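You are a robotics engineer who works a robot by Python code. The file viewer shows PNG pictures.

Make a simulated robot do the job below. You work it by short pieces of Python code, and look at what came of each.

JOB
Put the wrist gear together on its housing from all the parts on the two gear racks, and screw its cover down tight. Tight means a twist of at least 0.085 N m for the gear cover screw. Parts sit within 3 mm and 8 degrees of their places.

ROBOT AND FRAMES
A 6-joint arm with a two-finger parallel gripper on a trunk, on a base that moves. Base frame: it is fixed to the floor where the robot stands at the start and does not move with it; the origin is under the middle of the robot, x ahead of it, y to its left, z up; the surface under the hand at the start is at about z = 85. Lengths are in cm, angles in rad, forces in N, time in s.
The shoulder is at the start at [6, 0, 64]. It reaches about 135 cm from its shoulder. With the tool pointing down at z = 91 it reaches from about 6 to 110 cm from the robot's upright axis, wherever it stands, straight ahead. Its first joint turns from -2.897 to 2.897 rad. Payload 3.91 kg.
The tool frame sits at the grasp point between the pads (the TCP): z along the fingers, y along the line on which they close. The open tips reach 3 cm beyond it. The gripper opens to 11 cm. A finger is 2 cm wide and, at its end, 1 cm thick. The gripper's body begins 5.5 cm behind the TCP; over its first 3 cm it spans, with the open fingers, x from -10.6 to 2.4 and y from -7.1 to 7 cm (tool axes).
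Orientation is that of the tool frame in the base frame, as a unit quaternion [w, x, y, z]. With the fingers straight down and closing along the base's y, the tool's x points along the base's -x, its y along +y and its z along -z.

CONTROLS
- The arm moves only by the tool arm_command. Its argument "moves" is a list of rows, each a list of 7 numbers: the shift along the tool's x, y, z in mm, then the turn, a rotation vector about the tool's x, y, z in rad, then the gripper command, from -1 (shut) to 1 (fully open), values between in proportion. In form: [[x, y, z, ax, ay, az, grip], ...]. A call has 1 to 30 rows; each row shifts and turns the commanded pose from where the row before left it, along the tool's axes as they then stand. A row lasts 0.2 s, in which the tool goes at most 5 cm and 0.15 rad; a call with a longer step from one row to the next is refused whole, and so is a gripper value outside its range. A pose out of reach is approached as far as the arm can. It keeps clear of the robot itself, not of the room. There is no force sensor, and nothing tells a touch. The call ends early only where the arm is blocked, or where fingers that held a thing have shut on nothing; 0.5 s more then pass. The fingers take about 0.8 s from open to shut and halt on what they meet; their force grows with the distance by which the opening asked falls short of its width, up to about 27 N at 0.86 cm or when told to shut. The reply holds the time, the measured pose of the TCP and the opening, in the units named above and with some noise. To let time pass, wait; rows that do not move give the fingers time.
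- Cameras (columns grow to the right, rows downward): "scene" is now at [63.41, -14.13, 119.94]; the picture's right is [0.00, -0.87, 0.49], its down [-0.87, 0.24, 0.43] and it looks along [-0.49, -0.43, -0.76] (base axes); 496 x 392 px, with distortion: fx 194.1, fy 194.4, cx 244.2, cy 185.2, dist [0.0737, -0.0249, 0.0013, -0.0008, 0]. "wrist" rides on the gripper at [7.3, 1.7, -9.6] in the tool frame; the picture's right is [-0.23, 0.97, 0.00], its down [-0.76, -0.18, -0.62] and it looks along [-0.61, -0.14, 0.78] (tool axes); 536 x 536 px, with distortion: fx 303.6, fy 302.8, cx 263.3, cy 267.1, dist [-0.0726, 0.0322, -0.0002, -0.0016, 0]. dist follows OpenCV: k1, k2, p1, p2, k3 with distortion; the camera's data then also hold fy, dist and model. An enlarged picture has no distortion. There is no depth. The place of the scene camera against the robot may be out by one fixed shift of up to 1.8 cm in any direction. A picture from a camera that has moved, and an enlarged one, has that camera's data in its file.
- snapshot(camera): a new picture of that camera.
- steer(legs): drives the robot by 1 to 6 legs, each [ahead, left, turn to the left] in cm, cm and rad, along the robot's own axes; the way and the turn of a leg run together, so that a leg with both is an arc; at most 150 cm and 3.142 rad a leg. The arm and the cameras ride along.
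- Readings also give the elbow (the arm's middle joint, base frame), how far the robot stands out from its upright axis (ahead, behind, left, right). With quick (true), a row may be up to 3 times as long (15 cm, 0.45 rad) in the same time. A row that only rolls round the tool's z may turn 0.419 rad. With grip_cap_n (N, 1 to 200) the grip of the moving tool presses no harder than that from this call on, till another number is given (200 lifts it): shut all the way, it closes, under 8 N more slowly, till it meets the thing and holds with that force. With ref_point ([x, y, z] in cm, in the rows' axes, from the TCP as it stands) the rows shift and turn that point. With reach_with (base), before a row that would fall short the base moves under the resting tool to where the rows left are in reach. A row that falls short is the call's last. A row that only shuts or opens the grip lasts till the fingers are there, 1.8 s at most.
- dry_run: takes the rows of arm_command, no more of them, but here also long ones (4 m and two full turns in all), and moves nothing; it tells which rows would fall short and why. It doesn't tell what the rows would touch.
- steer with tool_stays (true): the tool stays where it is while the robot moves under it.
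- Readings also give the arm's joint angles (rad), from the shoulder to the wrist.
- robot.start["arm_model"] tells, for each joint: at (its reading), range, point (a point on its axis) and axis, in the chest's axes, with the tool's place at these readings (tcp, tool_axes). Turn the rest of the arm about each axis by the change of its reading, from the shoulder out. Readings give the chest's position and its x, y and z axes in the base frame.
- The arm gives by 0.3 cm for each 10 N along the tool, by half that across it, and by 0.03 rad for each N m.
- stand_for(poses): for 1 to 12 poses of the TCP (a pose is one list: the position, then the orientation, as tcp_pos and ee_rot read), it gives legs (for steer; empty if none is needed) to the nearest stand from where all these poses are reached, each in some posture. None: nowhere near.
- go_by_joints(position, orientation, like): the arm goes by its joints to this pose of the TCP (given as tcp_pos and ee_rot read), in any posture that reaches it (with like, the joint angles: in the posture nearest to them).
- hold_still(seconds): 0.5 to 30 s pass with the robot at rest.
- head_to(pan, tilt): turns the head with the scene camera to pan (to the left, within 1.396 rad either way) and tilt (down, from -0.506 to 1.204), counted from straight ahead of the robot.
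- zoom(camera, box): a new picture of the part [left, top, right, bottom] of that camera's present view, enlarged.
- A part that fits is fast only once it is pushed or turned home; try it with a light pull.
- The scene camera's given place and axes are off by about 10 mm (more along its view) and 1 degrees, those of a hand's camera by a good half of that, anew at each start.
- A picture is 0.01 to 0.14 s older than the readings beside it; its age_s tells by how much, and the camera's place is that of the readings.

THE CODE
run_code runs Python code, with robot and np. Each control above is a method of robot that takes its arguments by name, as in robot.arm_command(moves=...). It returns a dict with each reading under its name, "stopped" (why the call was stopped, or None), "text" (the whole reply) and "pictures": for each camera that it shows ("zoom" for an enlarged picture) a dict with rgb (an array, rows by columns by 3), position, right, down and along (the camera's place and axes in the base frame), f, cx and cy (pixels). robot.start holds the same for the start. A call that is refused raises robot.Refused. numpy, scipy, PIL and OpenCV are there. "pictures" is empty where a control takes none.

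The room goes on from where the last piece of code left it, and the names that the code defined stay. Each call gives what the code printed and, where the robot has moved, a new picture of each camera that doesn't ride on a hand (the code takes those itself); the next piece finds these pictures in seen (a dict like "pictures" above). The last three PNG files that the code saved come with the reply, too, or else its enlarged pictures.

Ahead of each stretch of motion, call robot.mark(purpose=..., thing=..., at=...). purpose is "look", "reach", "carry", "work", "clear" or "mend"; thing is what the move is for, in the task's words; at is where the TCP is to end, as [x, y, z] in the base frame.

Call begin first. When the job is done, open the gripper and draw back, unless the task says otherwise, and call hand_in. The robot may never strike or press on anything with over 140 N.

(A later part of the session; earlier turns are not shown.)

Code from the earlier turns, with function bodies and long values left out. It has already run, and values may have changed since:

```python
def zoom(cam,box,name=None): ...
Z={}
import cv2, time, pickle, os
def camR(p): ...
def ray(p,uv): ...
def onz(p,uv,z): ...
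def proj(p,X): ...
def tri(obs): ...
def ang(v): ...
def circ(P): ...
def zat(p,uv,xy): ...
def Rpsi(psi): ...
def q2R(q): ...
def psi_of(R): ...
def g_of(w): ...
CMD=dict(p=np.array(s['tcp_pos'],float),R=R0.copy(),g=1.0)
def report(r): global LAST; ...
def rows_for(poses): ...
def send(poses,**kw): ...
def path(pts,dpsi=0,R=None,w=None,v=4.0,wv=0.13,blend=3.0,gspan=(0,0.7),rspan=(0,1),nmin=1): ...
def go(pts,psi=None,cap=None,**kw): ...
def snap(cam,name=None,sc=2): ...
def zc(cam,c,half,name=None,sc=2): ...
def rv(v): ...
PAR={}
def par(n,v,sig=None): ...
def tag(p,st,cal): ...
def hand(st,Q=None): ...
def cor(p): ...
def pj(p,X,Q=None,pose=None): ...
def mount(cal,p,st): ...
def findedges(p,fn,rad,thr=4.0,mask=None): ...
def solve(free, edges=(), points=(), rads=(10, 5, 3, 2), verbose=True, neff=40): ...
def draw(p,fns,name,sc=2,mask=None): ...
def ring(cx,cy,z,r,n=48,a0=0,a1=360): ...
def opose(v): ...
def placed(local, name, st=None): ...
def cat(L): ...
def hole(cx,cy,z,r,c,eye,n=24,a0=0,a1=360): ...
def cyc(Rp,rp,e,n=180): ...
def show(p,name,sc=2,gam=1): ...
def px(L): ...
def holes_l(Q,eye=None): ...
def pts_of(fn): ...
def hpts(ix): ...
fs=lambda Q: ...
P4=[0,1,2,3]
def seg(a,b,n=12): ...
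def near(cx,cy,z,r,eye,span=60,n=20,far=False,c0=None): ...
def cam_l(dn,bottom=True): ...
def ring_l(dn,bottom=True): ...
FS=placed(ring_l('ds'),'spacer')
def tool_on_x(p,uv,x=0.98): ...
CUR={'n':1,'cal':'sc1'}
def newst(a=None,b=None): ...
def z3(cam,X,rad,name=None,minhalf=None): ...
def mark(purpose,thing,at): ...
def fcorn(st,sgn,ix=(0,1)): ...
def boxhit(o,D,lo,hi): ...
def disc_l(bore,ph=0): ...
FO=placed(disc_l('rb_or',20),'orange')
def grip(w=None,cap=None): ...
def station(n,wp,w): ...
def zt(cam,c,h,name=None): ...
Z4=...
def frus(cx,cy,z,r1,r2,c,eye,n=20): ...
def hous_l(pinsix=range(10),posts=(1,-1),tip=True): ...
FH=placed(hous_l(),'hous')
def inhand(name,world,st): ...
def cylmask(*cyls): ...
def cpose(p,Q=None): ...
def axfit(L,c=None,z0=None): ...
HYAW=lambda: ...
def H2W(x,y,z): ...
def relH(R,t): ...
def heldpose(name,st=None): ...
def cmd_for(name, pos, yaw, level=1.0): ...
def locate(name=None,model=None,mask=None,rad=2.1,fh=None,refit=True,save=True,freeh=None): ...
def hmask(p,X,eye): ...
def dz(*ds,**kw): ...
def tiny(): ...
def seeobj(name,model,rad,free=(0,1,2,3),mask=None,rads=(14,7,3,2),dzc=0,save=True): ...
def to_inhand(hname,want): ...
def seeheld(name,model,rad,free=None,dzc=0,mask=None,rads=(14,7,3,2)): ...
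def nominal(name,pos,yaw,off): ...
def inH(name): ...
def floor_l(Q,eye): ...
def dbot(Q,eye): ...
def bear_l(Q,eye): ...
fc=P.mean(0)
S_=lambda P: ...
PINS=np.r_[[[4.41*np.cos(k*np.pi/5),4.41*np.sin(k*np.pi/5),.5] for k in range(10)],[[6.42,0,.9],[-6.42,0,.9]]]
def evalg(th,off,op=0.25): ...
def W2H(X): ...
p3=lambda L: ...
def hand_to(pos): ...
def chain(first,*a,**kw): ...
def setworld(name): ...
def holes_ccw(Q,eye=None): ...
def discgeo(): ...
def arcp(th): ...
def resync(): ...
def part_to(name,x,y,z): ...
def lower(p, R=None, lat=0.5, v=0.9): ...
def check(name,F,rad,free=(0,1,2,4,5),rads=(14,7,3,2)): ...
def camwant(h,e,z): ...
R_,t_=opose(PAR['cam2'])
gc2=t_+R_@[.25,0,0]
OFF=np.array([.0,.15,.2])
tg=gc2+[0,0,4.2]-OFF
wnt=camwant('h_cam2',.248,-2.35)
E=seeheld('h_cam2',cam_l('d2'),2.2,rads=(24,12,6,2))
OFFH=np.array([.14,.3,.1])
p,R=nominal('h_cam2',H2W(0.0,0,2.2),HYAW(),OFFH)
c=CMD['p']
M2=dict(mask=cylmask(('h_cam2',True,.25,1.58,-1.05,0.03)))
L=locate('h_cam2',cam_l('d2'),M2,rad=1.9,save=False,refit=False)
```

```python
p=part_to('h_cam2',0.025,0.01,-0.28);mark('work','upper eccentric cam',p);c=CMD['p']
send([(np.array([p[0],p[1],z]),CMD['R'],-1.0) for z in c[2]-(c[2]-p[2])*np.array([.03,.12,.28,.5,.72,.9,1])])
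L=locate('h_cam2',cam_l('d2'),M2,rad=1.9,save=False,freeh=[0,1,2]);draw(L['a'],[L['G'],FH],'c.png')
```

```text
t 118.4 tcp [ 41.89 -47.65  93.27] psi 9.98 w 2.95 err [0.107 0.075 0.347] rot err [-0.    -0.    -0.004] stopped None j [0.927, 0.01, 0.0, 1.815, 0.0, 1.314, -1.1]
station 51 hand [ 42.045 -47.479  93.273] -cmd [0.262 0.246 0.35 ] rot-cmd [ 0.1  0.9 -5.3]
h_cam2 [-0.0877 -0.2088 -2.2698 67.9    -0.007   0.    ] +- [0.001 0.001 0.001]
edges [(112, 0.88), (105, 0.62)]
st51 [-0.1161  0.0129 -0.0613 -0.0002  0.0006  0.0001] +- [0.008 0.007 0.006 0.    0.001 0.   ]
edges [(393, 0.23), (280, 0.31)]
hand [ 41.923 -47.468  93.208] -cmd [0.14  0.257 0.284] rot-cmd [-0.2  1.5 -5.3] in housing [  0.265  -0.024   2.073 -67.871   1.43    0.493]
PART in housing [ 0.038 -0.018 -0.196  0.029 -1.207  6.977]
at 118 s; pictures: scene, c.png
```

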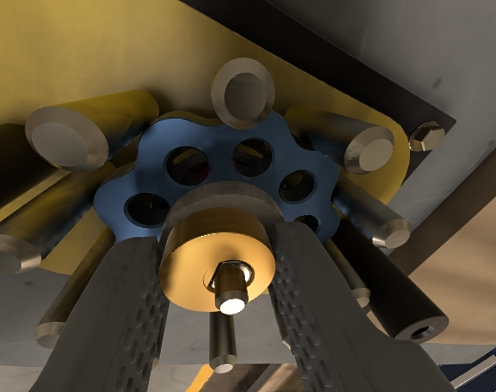

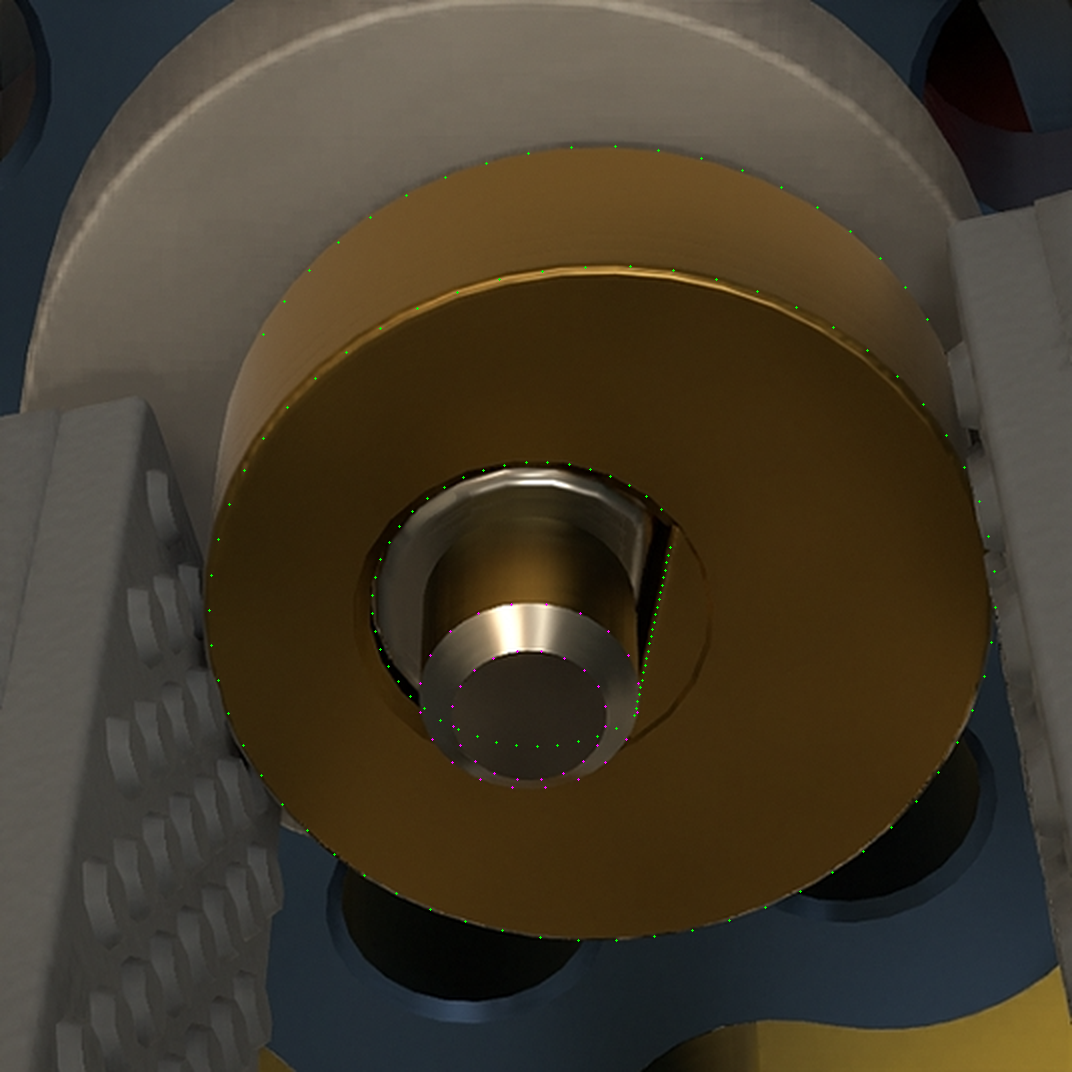

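```python
dz(-.1,-.12,0.03)
mark('clear','upper eccentric cam',CMD['p']+[0,0,4]);grip(3.6)
OFF=np.array([.12,.22,.25]);tg=PAR['orange'][:3]+[0,0,4.2]-OFF
mark('reach','orange disc',tg-[0,0,1.65])
p=CMD['p'];go([[p[0],p[1],96.7],[tg[0],tg[1],96.7],tg],R=Rpsi(13.8),w=9.3,blend=1.7,v=3.5,gspan=(.2,.75),rspan=(.2,.8))
OL=disc_l('rb_or',20)
E=seeobj('orange',OL,4.4,save=False,rads=(20,10,5,2))
h=PAR['h_orange'];dps=(h[3]+90+20)%40-20;print(dps)
go([to_inhand('h_orange',[0,-.095,-2.62])],dpsi=dps,v=0.8)
E=seeobj('orange',OL,4.4)
```

```text
t 119.2 tcp [ 41.89 -47.65  93.27] psi 9.98 w 2.95 err [0.107 0.075 0.317] rot err [-0.    -0.    -0.004] stopped None j [0.927, 0.01, 0.0, 1.813, 0.0, 1.314, -1.1]
t 119.8 tcp [ 41.91 -47.68  92.91] psi 9.98 w 3.65 err [ 0.127  0.045 -0.043] rot err [-0.     0.002 -0.004] stopped None j [0.927, 0.012, 0.0, 1.815, 0.0, 1.312, -1.1]
t 122.6 tcp [ 43.08 -25.7   92.84] psi 13.44 w 9.25 err [-0.024  0.087  0.16 ] rot err [ 0.006  0.003 -0.006] stopped None j [0.607, -0.23, 0.0, 2.056, 0.003, 1.319, -0.845]
station 52 hand [ 43.222 -25.565  92.893] -cmd [0.119 0.222 0.213] rot-cmd [ 5.4  2.4 -4.9]
orange [ 43.3106 -25.5902  88.7761 163.7443   0.       0.    ] +- [0.002 0.002 0.003 0.046]
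edges [(404, 0.33), (406, 0.4)]
in hand [  0.084  -0.069  -4.116 150.226  -0.006  -0.001]
0.22551033764312933
t 123.6 tcp [ 43.14 -25.62  91.28] psi 14.01 w 9.25 err [-0.036  0.114  0.097] rot err [-0.004  0.003 -0.   ] stopped None j [0.6, -0.227, 0.0, 2.08, -0.003, 1.286, -0.845]
station 53 hand [ 43.188 -25.466  91.432] -cmd [0.012 0.267 0.248] rot-cmd [-1.6  3.8  1.2]
orange [ 43.1799 -25.6052  88.7774 163.8159   0.       0.    ] +- [0.002 0.002 0.003 0.051]
edges [(405, 0.29), (401, 0.52)]
in hand [ -0.031  -0.131  -2.655 149.722   0.001  -0.004]
at 124 s; pictures: scene, t.png, a.png, b.png
```

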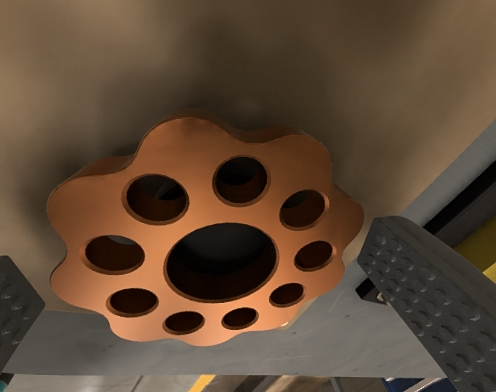

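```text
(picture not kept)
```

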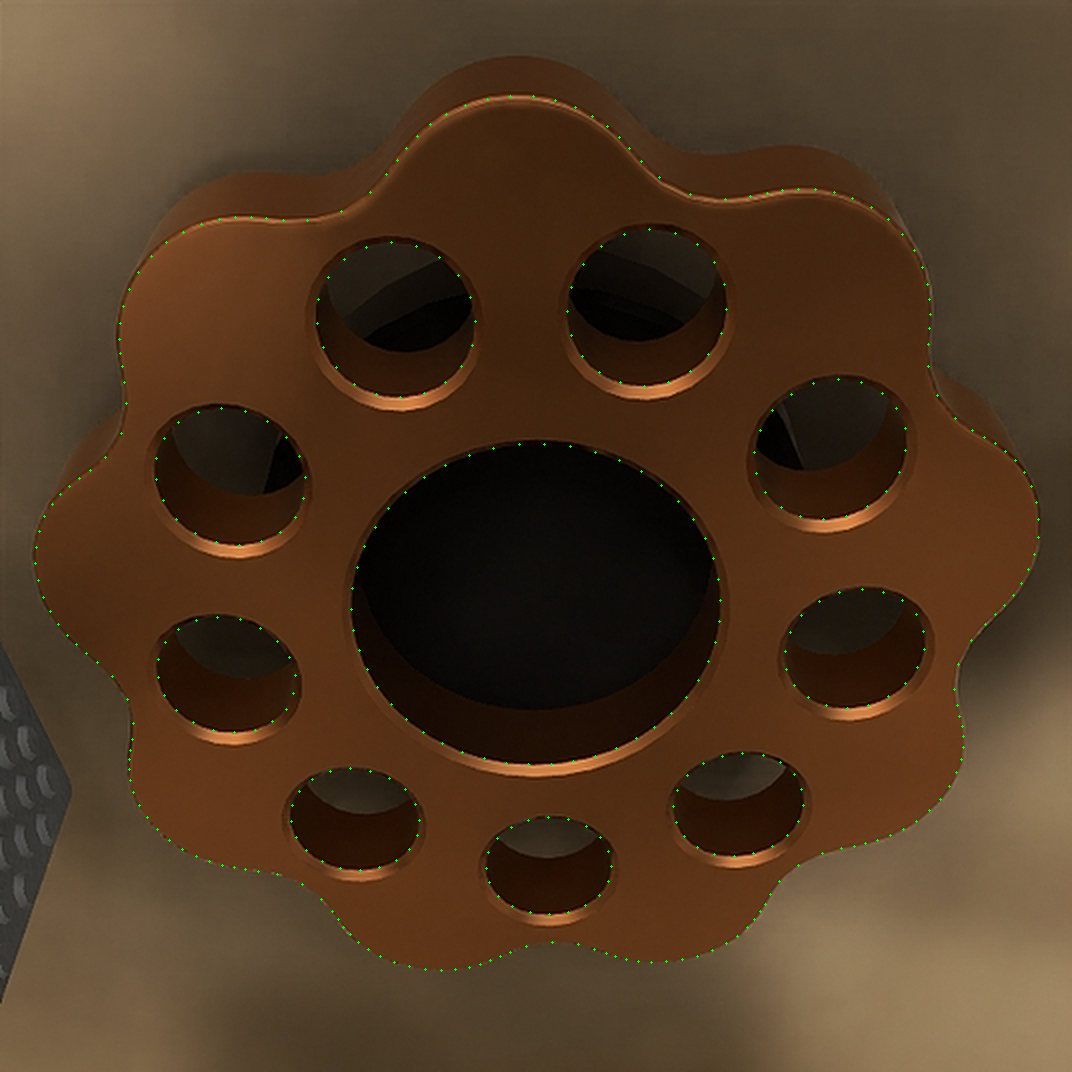

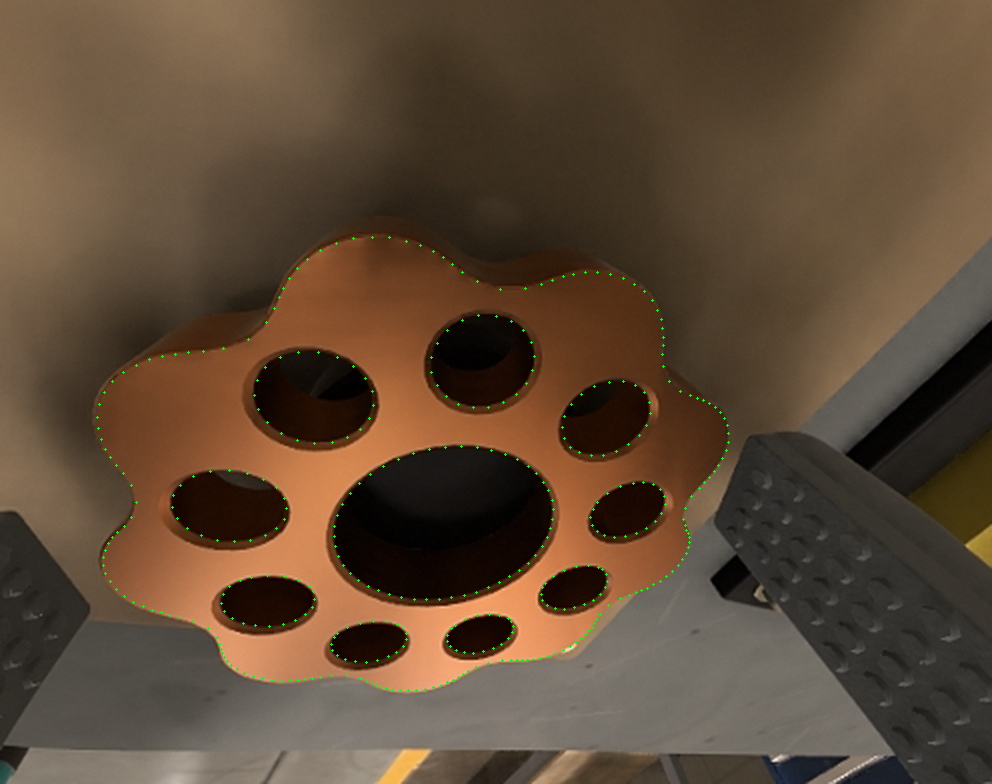

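```python
send([(CMD['p']-[0,0,.05],CMD['R'],g_of(8.6)),(CMD['p']-[0,0,.05],CMD['R'],-1.0)],grip_cap_n=18);PAR['h_orange'][1]=-.093
E=seeheld('h_orange',OL,4.6)
if PAR['h_orange'][2]>-2.68:
    OFFH=np.array([.15,.3,.1])
    p,R=nominal('h_orange',H2W(.265,-.01,1.6),HYAW()+80-.8,OFFH)
    mark('carry','orange disc',p-[0,0,1.2])
    c=CMD['p'];go([[c[0],c[1],97.8],[p[0],p[1],97.8],p],R=R,blend=1.8,v=3.0,rspan=(.1,.8))
    MO=dict(mask=cylmask(('h_orange',True,0,4.0,-1.0,0.0)))
    L=locate('h_orange',OL,MO,rad=4.5,save=False);draw(L['a'],[L['G']],'c.png')
```

```text
t 124.8 tcp [ 43.19 -25.64  91.26] psi 14.01 w 8.0 err [0.014 0.094 0.127] rot err [-0.002  0.002 -0.   ] stopped None j [0.602, -0.227, 0.0, 2.08, 0.0, 1.286, -0.846]
station 54 hand [ 43.247 -25.487  91.399] -cmd [0.071 0.247 0.266] rot-cmd [0.5 2.8 1.2]
h_orange [ -0.107   -0.085   -2.5865 149.7685   0.0031   0.0039] +- [0.002 0.002 0.003 0.052 0.001 0.001]
edges [(389, 0.28), (392, 0.39)]
t 128.1 tcp [ 41.98 -47.54  95.48] psi 7.22 w 7.99 err [0.125 0.127 0.259] rot err [ 0.    -0.002  0.   ] stopped None j [0.925, 0.003, 0.0, 1.782, 0.002, 1.351, -1.052]
station 55 hand [ 41.997 -47.47   95.346] -cmd [0.142 0.197 0.125] rot-cmd [ 0.6 -2.2  0.6]
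h_orange [ -0.1078  -0.0865  -2.5851 149.7863   0.0034  -0.0012] +- [0.002 0.002 0.002 0.048 0.001 0.001]
edges [(389, 0.28), (393, 0.35)]
st55 [-0.0056  0.0926  0.0531 -0.0016  0.0011 -0.0008] +- [0.013 0.015 0.009 0.001 0.001 0.   ]
edges [(221, 0.21), (103, 0.18)]
hand [ 41.98  -47.399  95.392] -cmd [0.125 0.269 0.171] rot-cmd [-1.  -1.1 -0.2] in housing [  0.345  -0.065   4.258 -70.579  -1.265   0.719]
PART in housing [ 0.225  0.005  1.673 79.207 -1.236 -2.828]
at 128 s; pictures: scene, a.png, b.png, c.png
```

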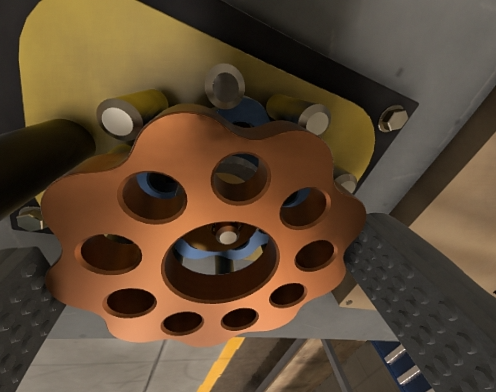

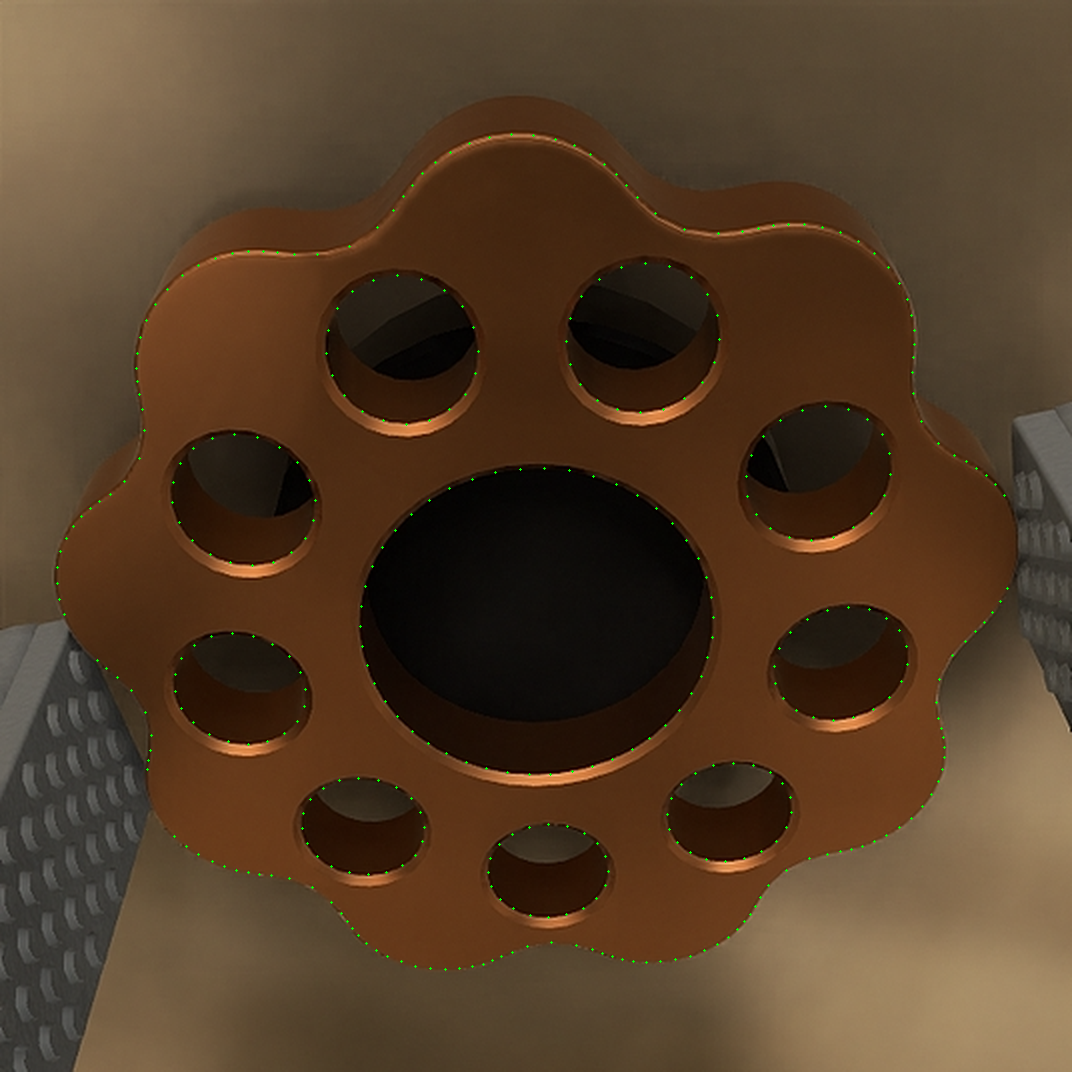

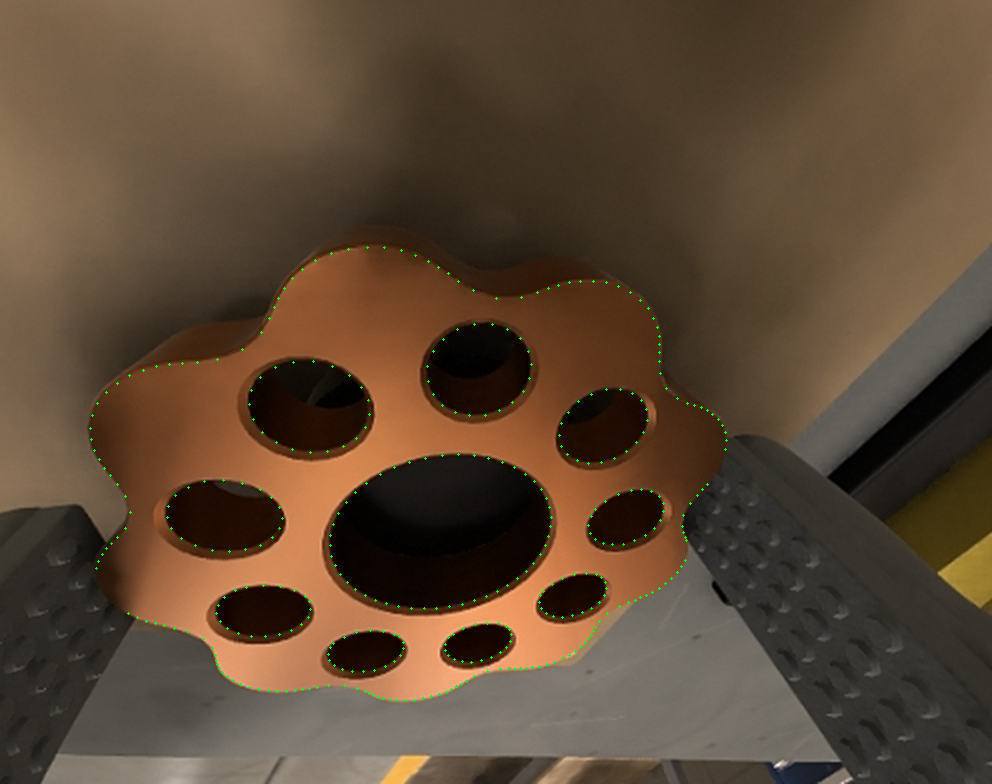

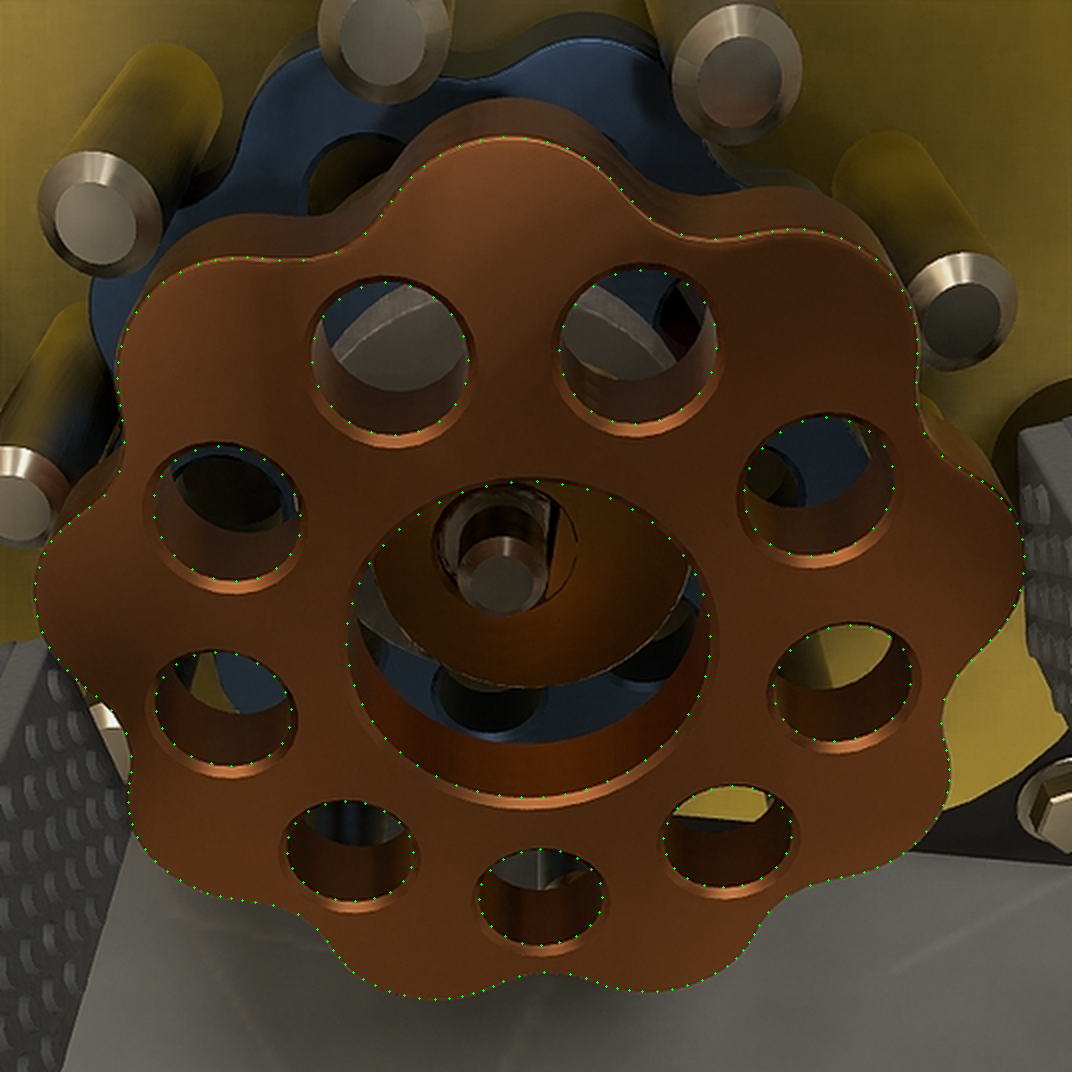

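```python
lower(part_to('h_orange',.265,-.005,0.40),lat=.4,v=.35)
L=locate('h_orange',OL,MO,rad=4.5,save=False)
v=relH(*heldpose('h_orange'))
F2=placed(cam_l('d2',False),'cam2')
if abs(v[0]-.26)<.07 and abs(v[1])<.07 and v[2]<.65 and abs(v[4:]).max()<15:
    grip(8.9);L=locate(save=False);PAR['orange'][:]=[*H2W(.26,0,-.21),HYAW()-.8,0,0]
    check('orange',FO,4.8,free=range(6));os.replace('a.png','b.png')
    PAR['cam2'][:]=[*H2W(0.02,0,-.21),HYAW(),0,0];check('cam2',F2,1.9,free=P4,rads=(8,4,2))
else: show(L['a'],'a.png')
```

```text
t 129.4 tcp [ 41.89 -47.61  94.23] psi 7.22 w 8.0 err [0.017 0.021 0.282] rot err [-0.002 -0.     0.   ] stopped None j [0.925, 0.005, 0.0, 1.801, 0.0, 1.33, -1.051]
station 56 hand [ 41.915 -47.453  94.276] -cmd [0.042 0.178 0.328] rot-cmd [-1.4 -2.   0.1]
h_orange [ -0.1311  -0.0912  -2.6262 150.0623   0.0156  -0.0861] +- [0.002 0.002 0.002 0.047 0.001 0.001]
edges [(394, 0.26), (390, 0.34)]
st56 [ 0.0585  0.0852 -0.0023  0.0003 -0.     -0.    ] +- [0.009 0.011 0.006 0.001 0.001 0.   ]
edges [(251, 0.19), (185, 0.2)]
hand [ 41.974 -47.365  94.274] -cmd [0.1   0.266 0.326] rot-cmd [-1.1 -2.   0.1] in housing [  0.377  -0.051   3.139 -70.561  -2.207   0.622]
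PART in housing [  0.245   0.036   0.513  79.394 -78.105 -42.706]
at 129 s; pictures: scene, a.png
```

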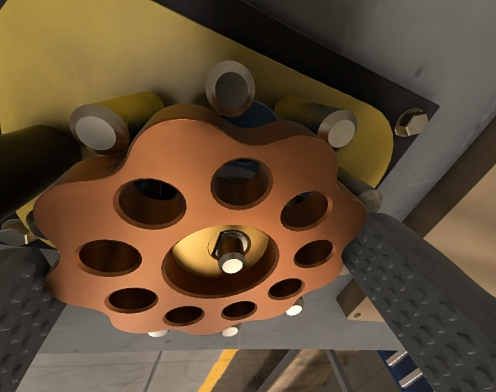

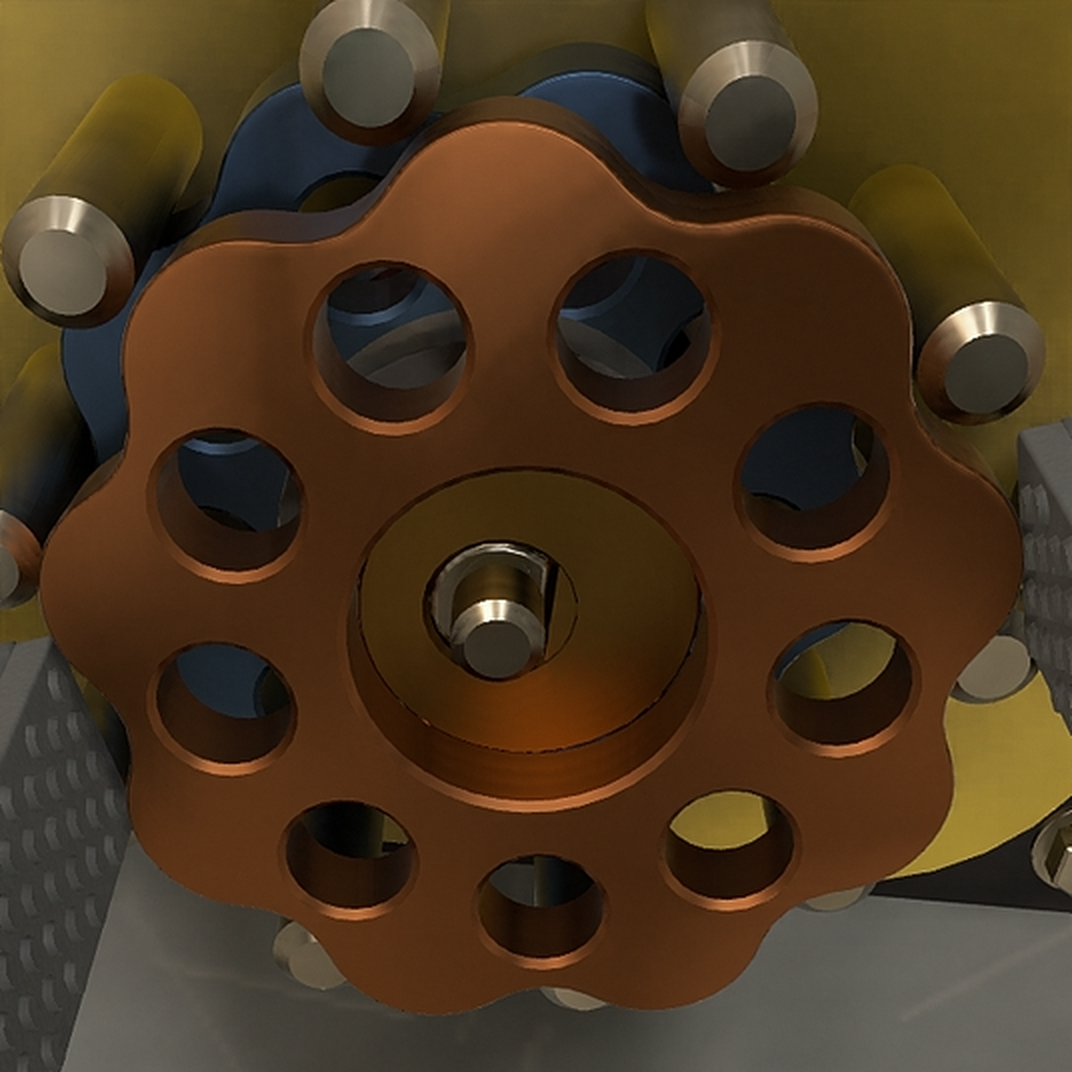

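```python
def orgeo(R,t):
    X,_=cyc(4.41,.555,.25,1440);X=X@rv([0,0,np.radians(20)]).T
    A=W2H((X-[0,0,1])@R.T+t)
    for k,p in enumerate(PINS[:10]):
        d=np.hypot(*(A[:,:2]-p[:2]).T);i=d.argmin();print(k*36,'gap %.3f z %.2f'%(d[i]-.5,A[i,2]),end=' | ')
    B=W2H(ring(0,0,-1,1.527,180)[0]@R.T+t);print('\nbore bottom centre',B.mean(0),B[:,2].min(),B[:,2].max())
orgeo(*heldpose('h_orange'))
zt('wrist',pj(CUR['wrist'],H2W(0,-4,0))[0],60,'a.png');zt('scene',(225,100),70,'b.png');zt('scene',(120,135),70,'c.png');
```

```text
0 gap 0.008 z -0.34 | 36 gap 0.092 z -0.52 | 72 gap 0.135 z -0.71 | 108 gap 0.141 z -0.83 | 144 gap 0.126 z -0.81 | 180 gap 0.097 z -0.66 | 216 gap 0.066 z -0.44 | 252 gap 0.039 z -0.24 | 288 gap 0.017 z -0.14 | 324 gap -0.003 z -0.19 | 
bore bottom centre [ 0.288 -0.042 -0.483] -0.618860604824178 -0.3470293447520021
at 129 s; pictures: a.png, b.png, c.png
```

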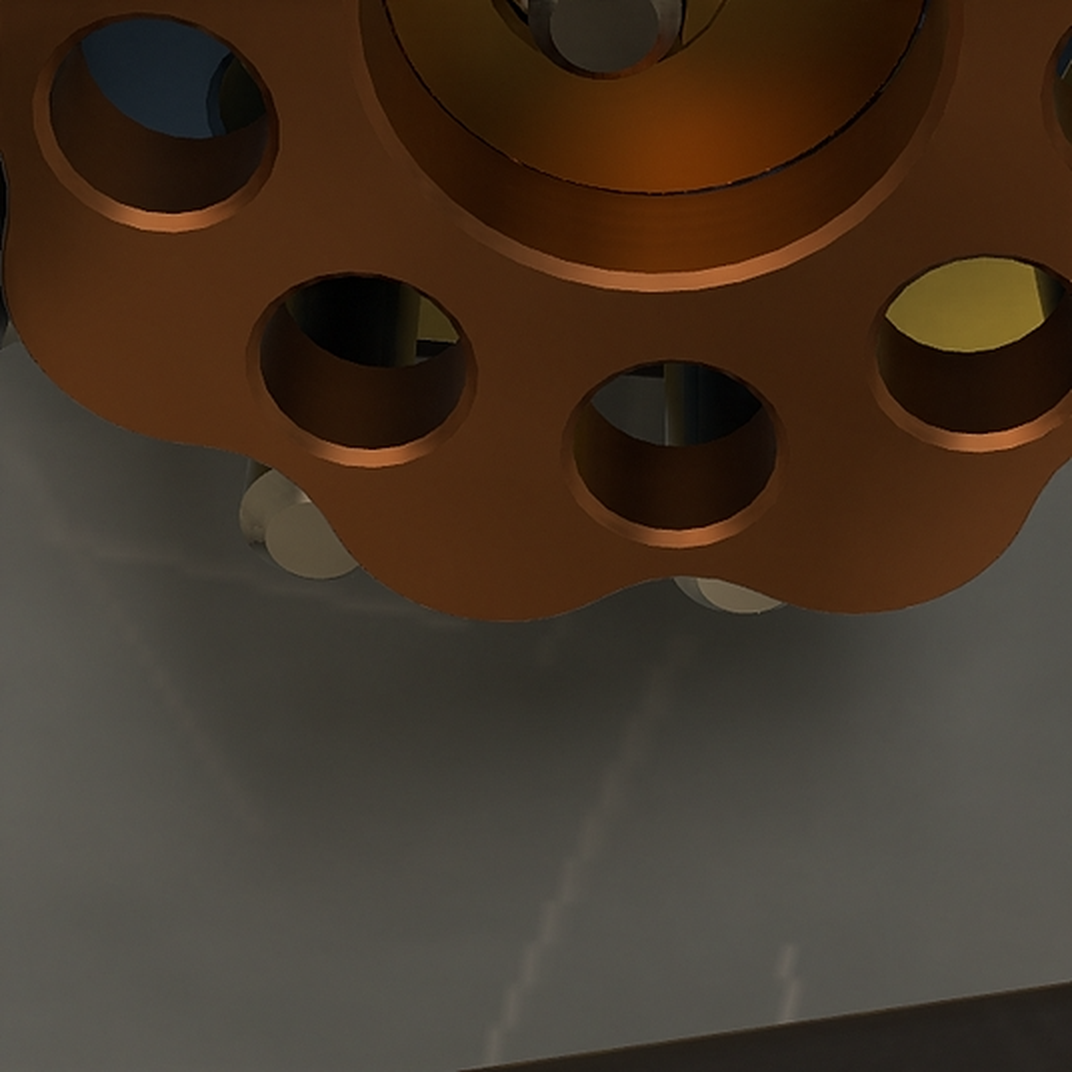

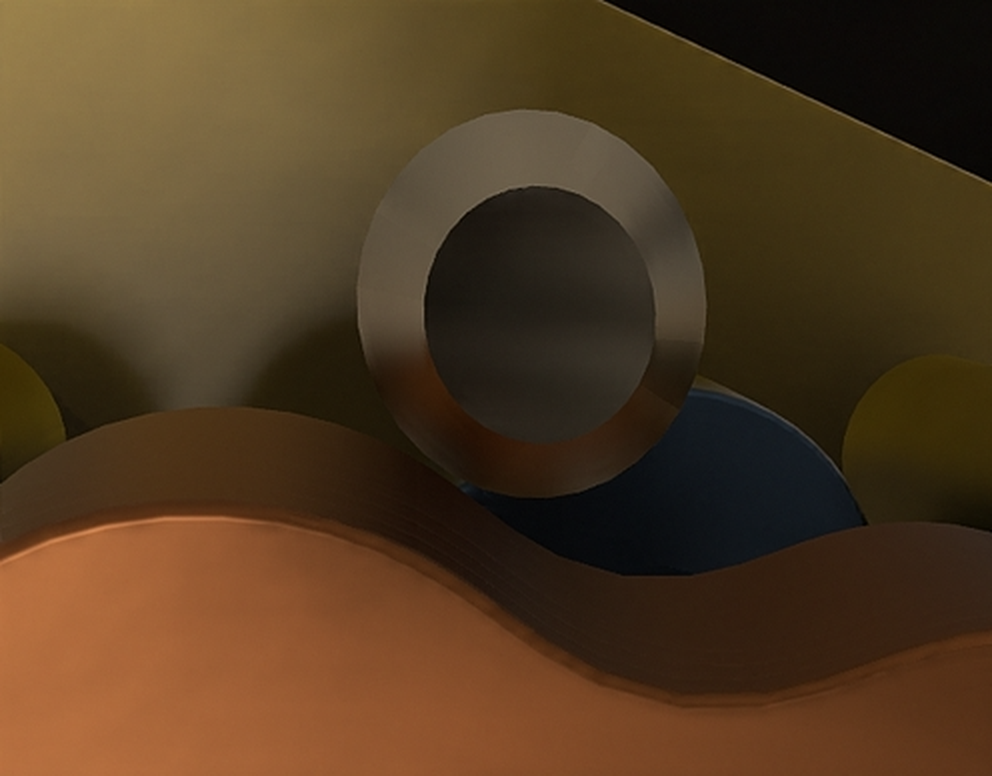

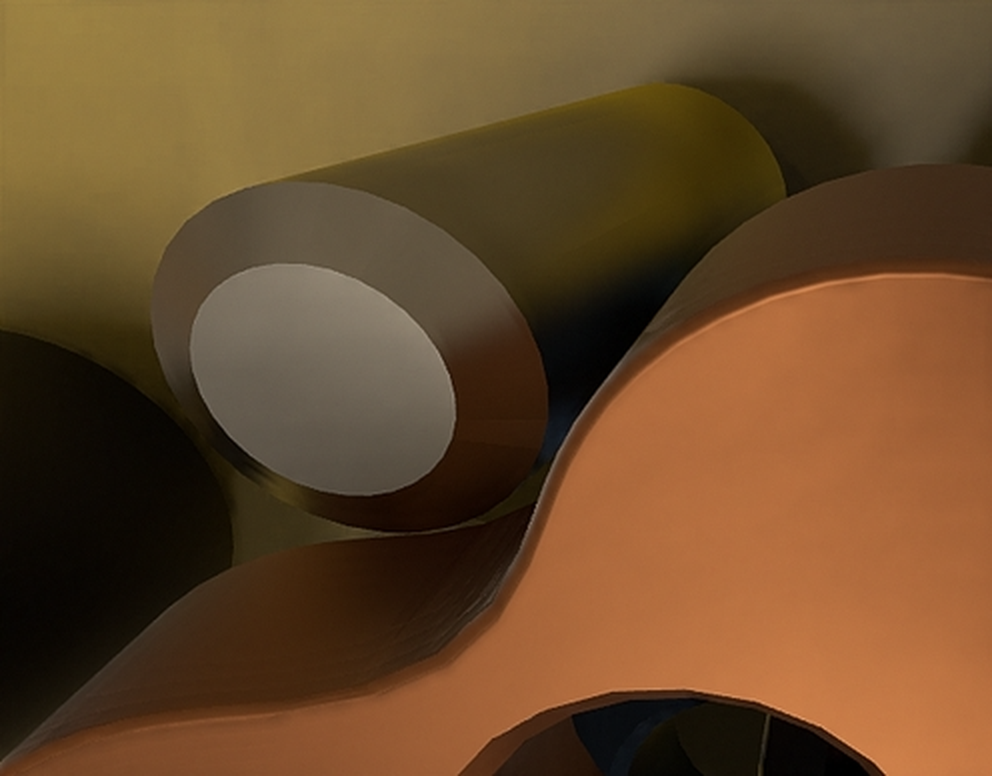

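```python
Rlevel=CMD['R'].copy()
p,R=cmd_for('h_orange',H2W(.252,0.012,0.50),HYAW()+80-.6)
go([p],R=R,nmin=5)
PAR['h_orange'][5]=-.06
L=locate('h_orange',OL,MO,rad=4.5,save=False);orgeo(*heldpose('h_orange'));draw(L['a'],[L['G']],'a.png')
```

```text
t 130.8 tcp [ 42.15 -47.46  94.23] psi 7.12 w 7.99 err [0.028 0.104 0.318] rot err [ 0.004 -0.001  0.   ] stopped None j [0.894, 0.021, 0.0, 1.785, -0.079, 1.37, -1.002]
station 57 hand [ 42.248 -47.211  94.105] -cmd [0.126 0.353 0.193] rot-cmd [4.9 0.1 1.8]
h_orange [ -0.134   -0.0919  -2.6471 150.1293   0.0197  -0.1183] +- [0.002 0.002 0.003 0.048 0.001 0.001]
edges [(394, 0.33), (387, 0.4)]
st57 [-0.0645 -0.0539  0.1061 -0.0003 -0.0008 -0.0007] +- [0.011 0.011 0.008 0.001 0.001 0.   ]
edges [(294, 0.33), (159, 0.27)]
hand [ 42.191 -47.272  94.217] -cmd [0.069 0.291 0.305] rot-cmd [ 4.6 -0.7  1.1] in housing [  0.513  -0.244   3.083 -70.626  78.453  38.04 ]
PART in housing [  0.281   0.059   0.458  79.497 -26.518 -19.785]
0 gap 0.005 z -0.47 | 36 gap 0.021 z -0.54 | 72 gap 0.058 z -0.61 | 108 gap 0.084 z -0.67 | 144 gap 0.100 z -0.67 | 180 gap 0.108 z -0.62 | 216 gap 0.108 z -0.54 | 252 gap 0.100 z -0.47 | 288 gap 0.083 z -0.42 | 324 gap 0.050 z -0.42 | 
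bore bottom centre [ 0.301  0.032 -0.541] -0.5918968316380813 -0.49086336847909706
at 131 s; pictures: scene, a.png
```

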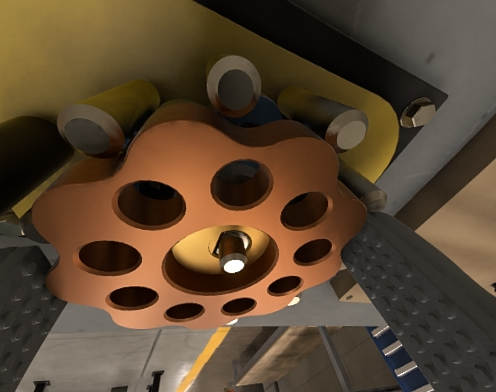

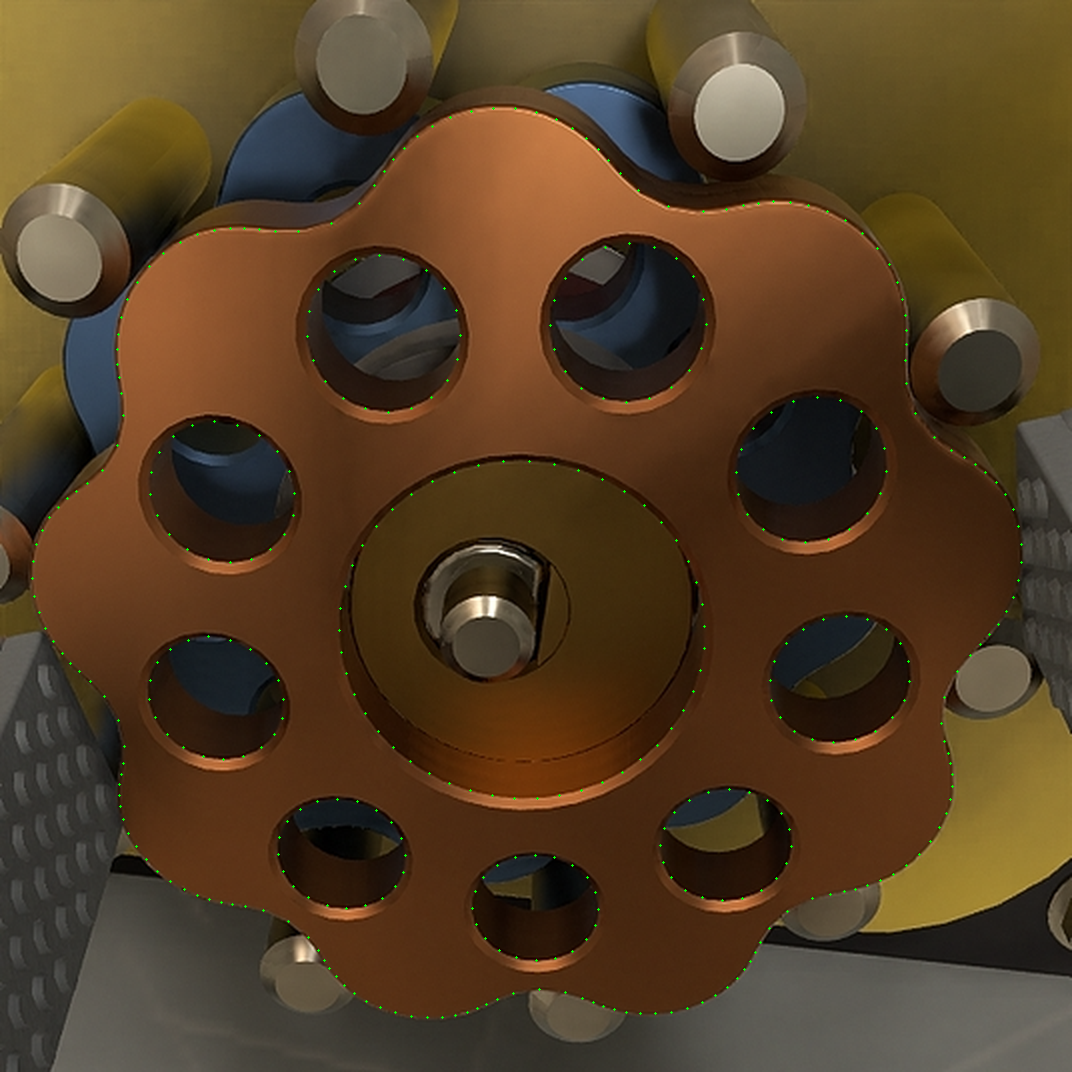

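```python
grip(8.9);L=locate(save=False);PAR['orange'][:]=[*H2W(.26,0,-.21),HYAW()-.5,0,0]
check('orange',FO,4.8,free=range(6));os.replace('a.png','b.png')
PAR['cam2'][:]=[*H2W(0.02,0,-.21),HYAW(),0,0];check('cam2',F2,1.9,free=P4,rads=(10,6,4,2))
```

```text
t 131.3 tcp [ 42.31 -47.43  94.15] psi 7.00 w 8.87 err [0.188 0.134 0.238] rot err [-0.004  0.001 -0.002] stopped None j [0.89, 0.019, 0.0, 1.789, -0.086, 1.363, -0.995]
station 58 hand [ 42.293 -47.335  94.156] -cmd [0.17  0.229 0.244] rot-cmd [-5.  -1.5 -0.3]
st58 [-0.0088  0.0981  0.0224  0.0001  0.0005  0.0006] +- [0.01  0.01  0.005 0.001 0.001 0.   ]
edges [(432, 0.23), (398, 0.42)]
hand [ 42.279 -47.232  94.175] -cmd [0.157 0.332 0.263] rot-cmd [-4.9 -1.   0.3] in housing [  0.571  -0.322   3.041 -70.717  76.178  47.13 ]
orange [ 41.9165 -47.4609  90.9254  77.8881   0.0002   0.0023] +- [0.003 0.002 0.003 0.056 0.001 0.001]
edges [(406, 0.44), (399, 0.43)]
orange in housing [ 0.27  -0.016 -0.209  0.111  2.307  0.268]
cam2 [ 41.8533 -47.6922  90.9409  75.8607   0.       0.    ] +- [0.002 0.001 0.001 0.383]
edges [(112, 0.59), (88, 0.83)]
cam2 in housing [ 0.031 -0.003 -0.193 -1.916 -0.     0.   ]
at 131 s; pictures: scene, b.png, a.png
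```

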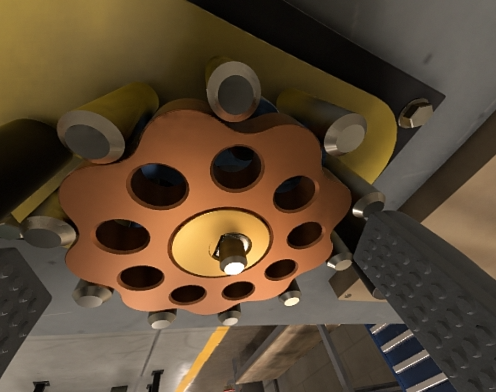

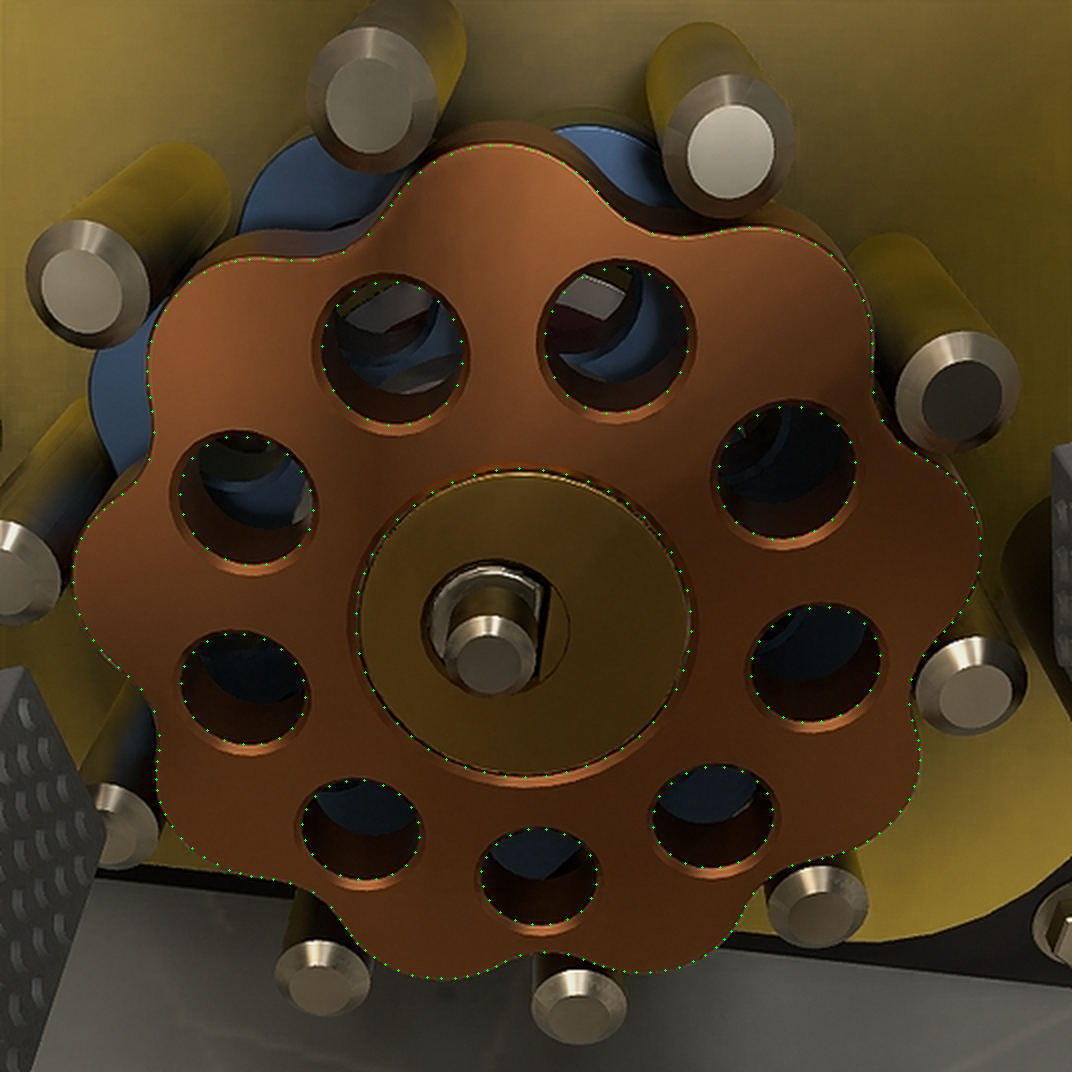

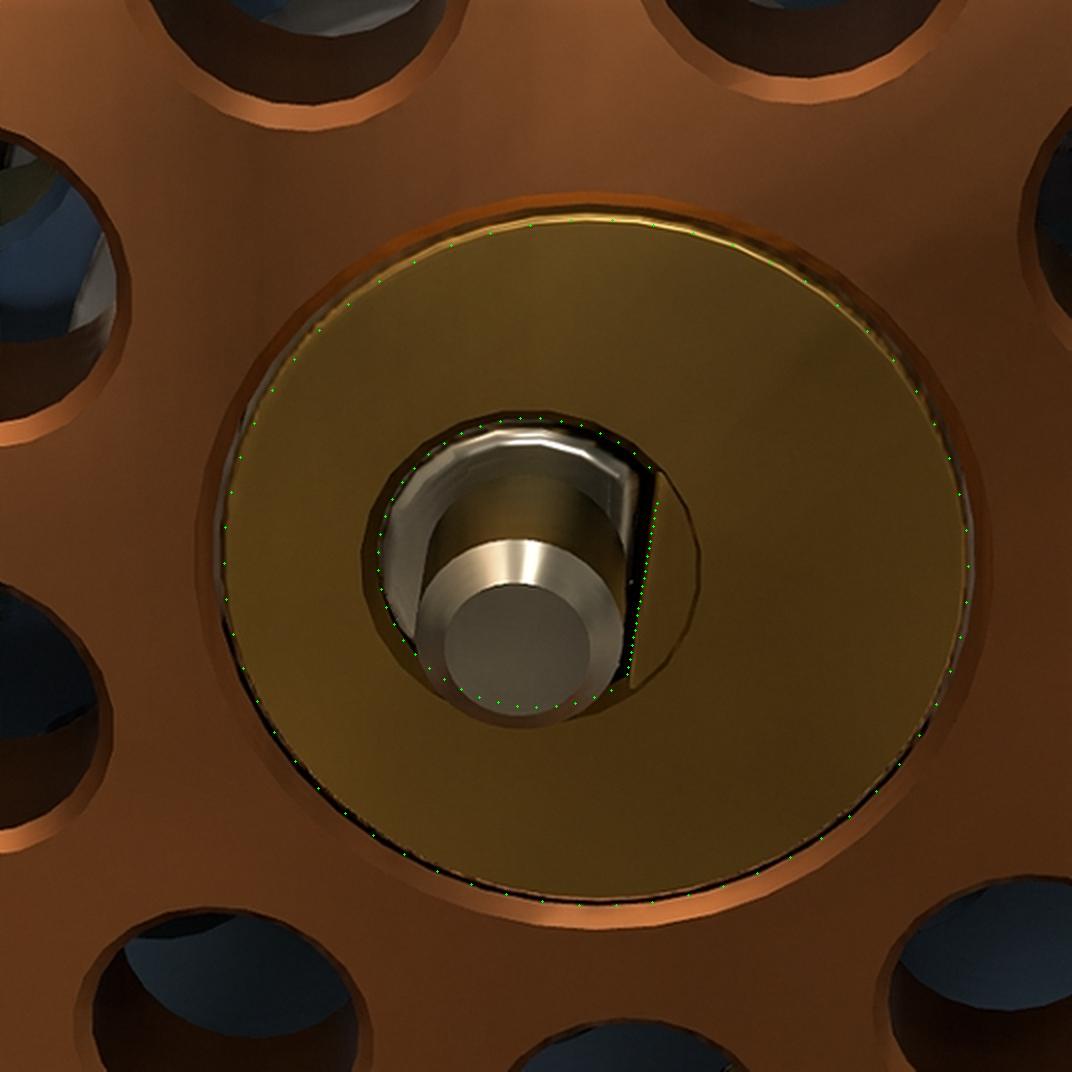

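```python
par('flange',[*fc,154.1,0,0]);par('df',[1.3,.2,1.8,2.0,.2,3.1,3.3,.8]);par('dp',[2.7,.3,0,6.6])
def sil(cx,cy,r,z0,z1,eye,c0,n=8):
    d=eye[:2]-c0;D=np.linalg.norm(d);a=np.arctan2(d[1],d[0]);b=np.arccos(min(1,.3/D));L=[]
    for sg in (1,-1): x,y=cx+r*np.cos(a+sg*b),cy+r*np.sin(a+sg*b);L.append(seg([x,y,z0],[x,y,z1],n))
    return L
def hidcyl(X,eye,r,z0,z1):
    D=X-eye;h=np.zeros(len(X),bool)
    for z in np.linspace(z0,z1,14):
        k=(z-eye[2])/D[:,2];Y=eye+k[:,None]*D;h|=(k>0)&(k<.995)&(np.hypot(Y[:,0],Y[:,1])<r)
    return h
def flange_l(pins=True):
    def raw(Q,eye):
        Rd,rd,r1,r2,c,hh,Rp,hp=Q['df'];Rh,rp,ph,zl=Q['dp'];L=[ring(0,0,0,r1,40)[:2],near(0,0,-c,r2,eye,85,24)]
        for k in range(9): a=np.radians(40*k);L.append(ring(Rd*np.cos(a),Rd*np.sin(a),0.005,rd,12)[:2])
        L+=[near(0,0,-hh,r2,eye,55),ring(0,0,-hh,Rp-.02,70)[:2],near(0,0,-hh-hp,Rp,eye,35)]
        if pins:
            for k in range(9):
                a=np.radians(40*k+ph);a0=np.radians(40*k+PAR['dp'][2]);L+=sil(Rh*np.cos(a),Rh*np.sin(a),rp,-4,-zl+.25,eye,2.7*np.array([np.cos(a0),np.sin(a0)]))
        return cat(L)
    cache={}
    def f(Q,eye):
        X,T=raw(Q,eye);X0,_=raw(PAR,eye);v=~(hidcyl(X0,eye,1.97,-3.1,-.25)|hidcyl(X0,eye,3.24,-3.9,-3.15))
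        return X[v],T[v]
    return f
FL=placed(flange_l(),'flange');EF=[(Z4['wfl'],FL),(Z['r0'],FL)]
solve([('flange',P4),'df'],[(e[0],placed(flange_l(False),'flange')) for e in EF],rads=(6,3,2))
draw(Z4['wfl'],[FL],'a.png');draw(Z['r0'],[FL],'b.png')
K=onz(cor(Z['drv']),px([(172,207),(76,460),(215,502)]),84.93);kc=(K[0]+K[2])/2;print(K,kc)
print('holder top',zat(cor(Z['drv']),px([420,383]),kc[:2]),'handle',zat(cor(Z['drv']),px([815,425]),kc[:2]))
```

```text
flange [ 43.5745 -70.6564  93.3758 154.1988   0.       0.    ] +- [0.004 0.013 0.008 0.174]
df [1.2928 0.2007 1.8358 1.9698 0.1658 3.104  3.2931 0.7346] +- [0.004 0.003 0.005 0.008 0.009 0.006 0.005 0.009]
edges [(260, 0.17), (256, 0.85)]
[[ 61.483 -62.978  84.93 ]
 [ 56.676 -61.975  84.93 ]
 [ 55.534 -67.258  84.93 ]] [ 58.509 -65.118  84.93 ]
holder top (np.float64(89.80005108415452), np.float64(0.022112917566195066)) handle (np.float64(96.84274830598649), np.float64(0.008834349399003823))
at 131 s; pictures: a.png, b.png
```

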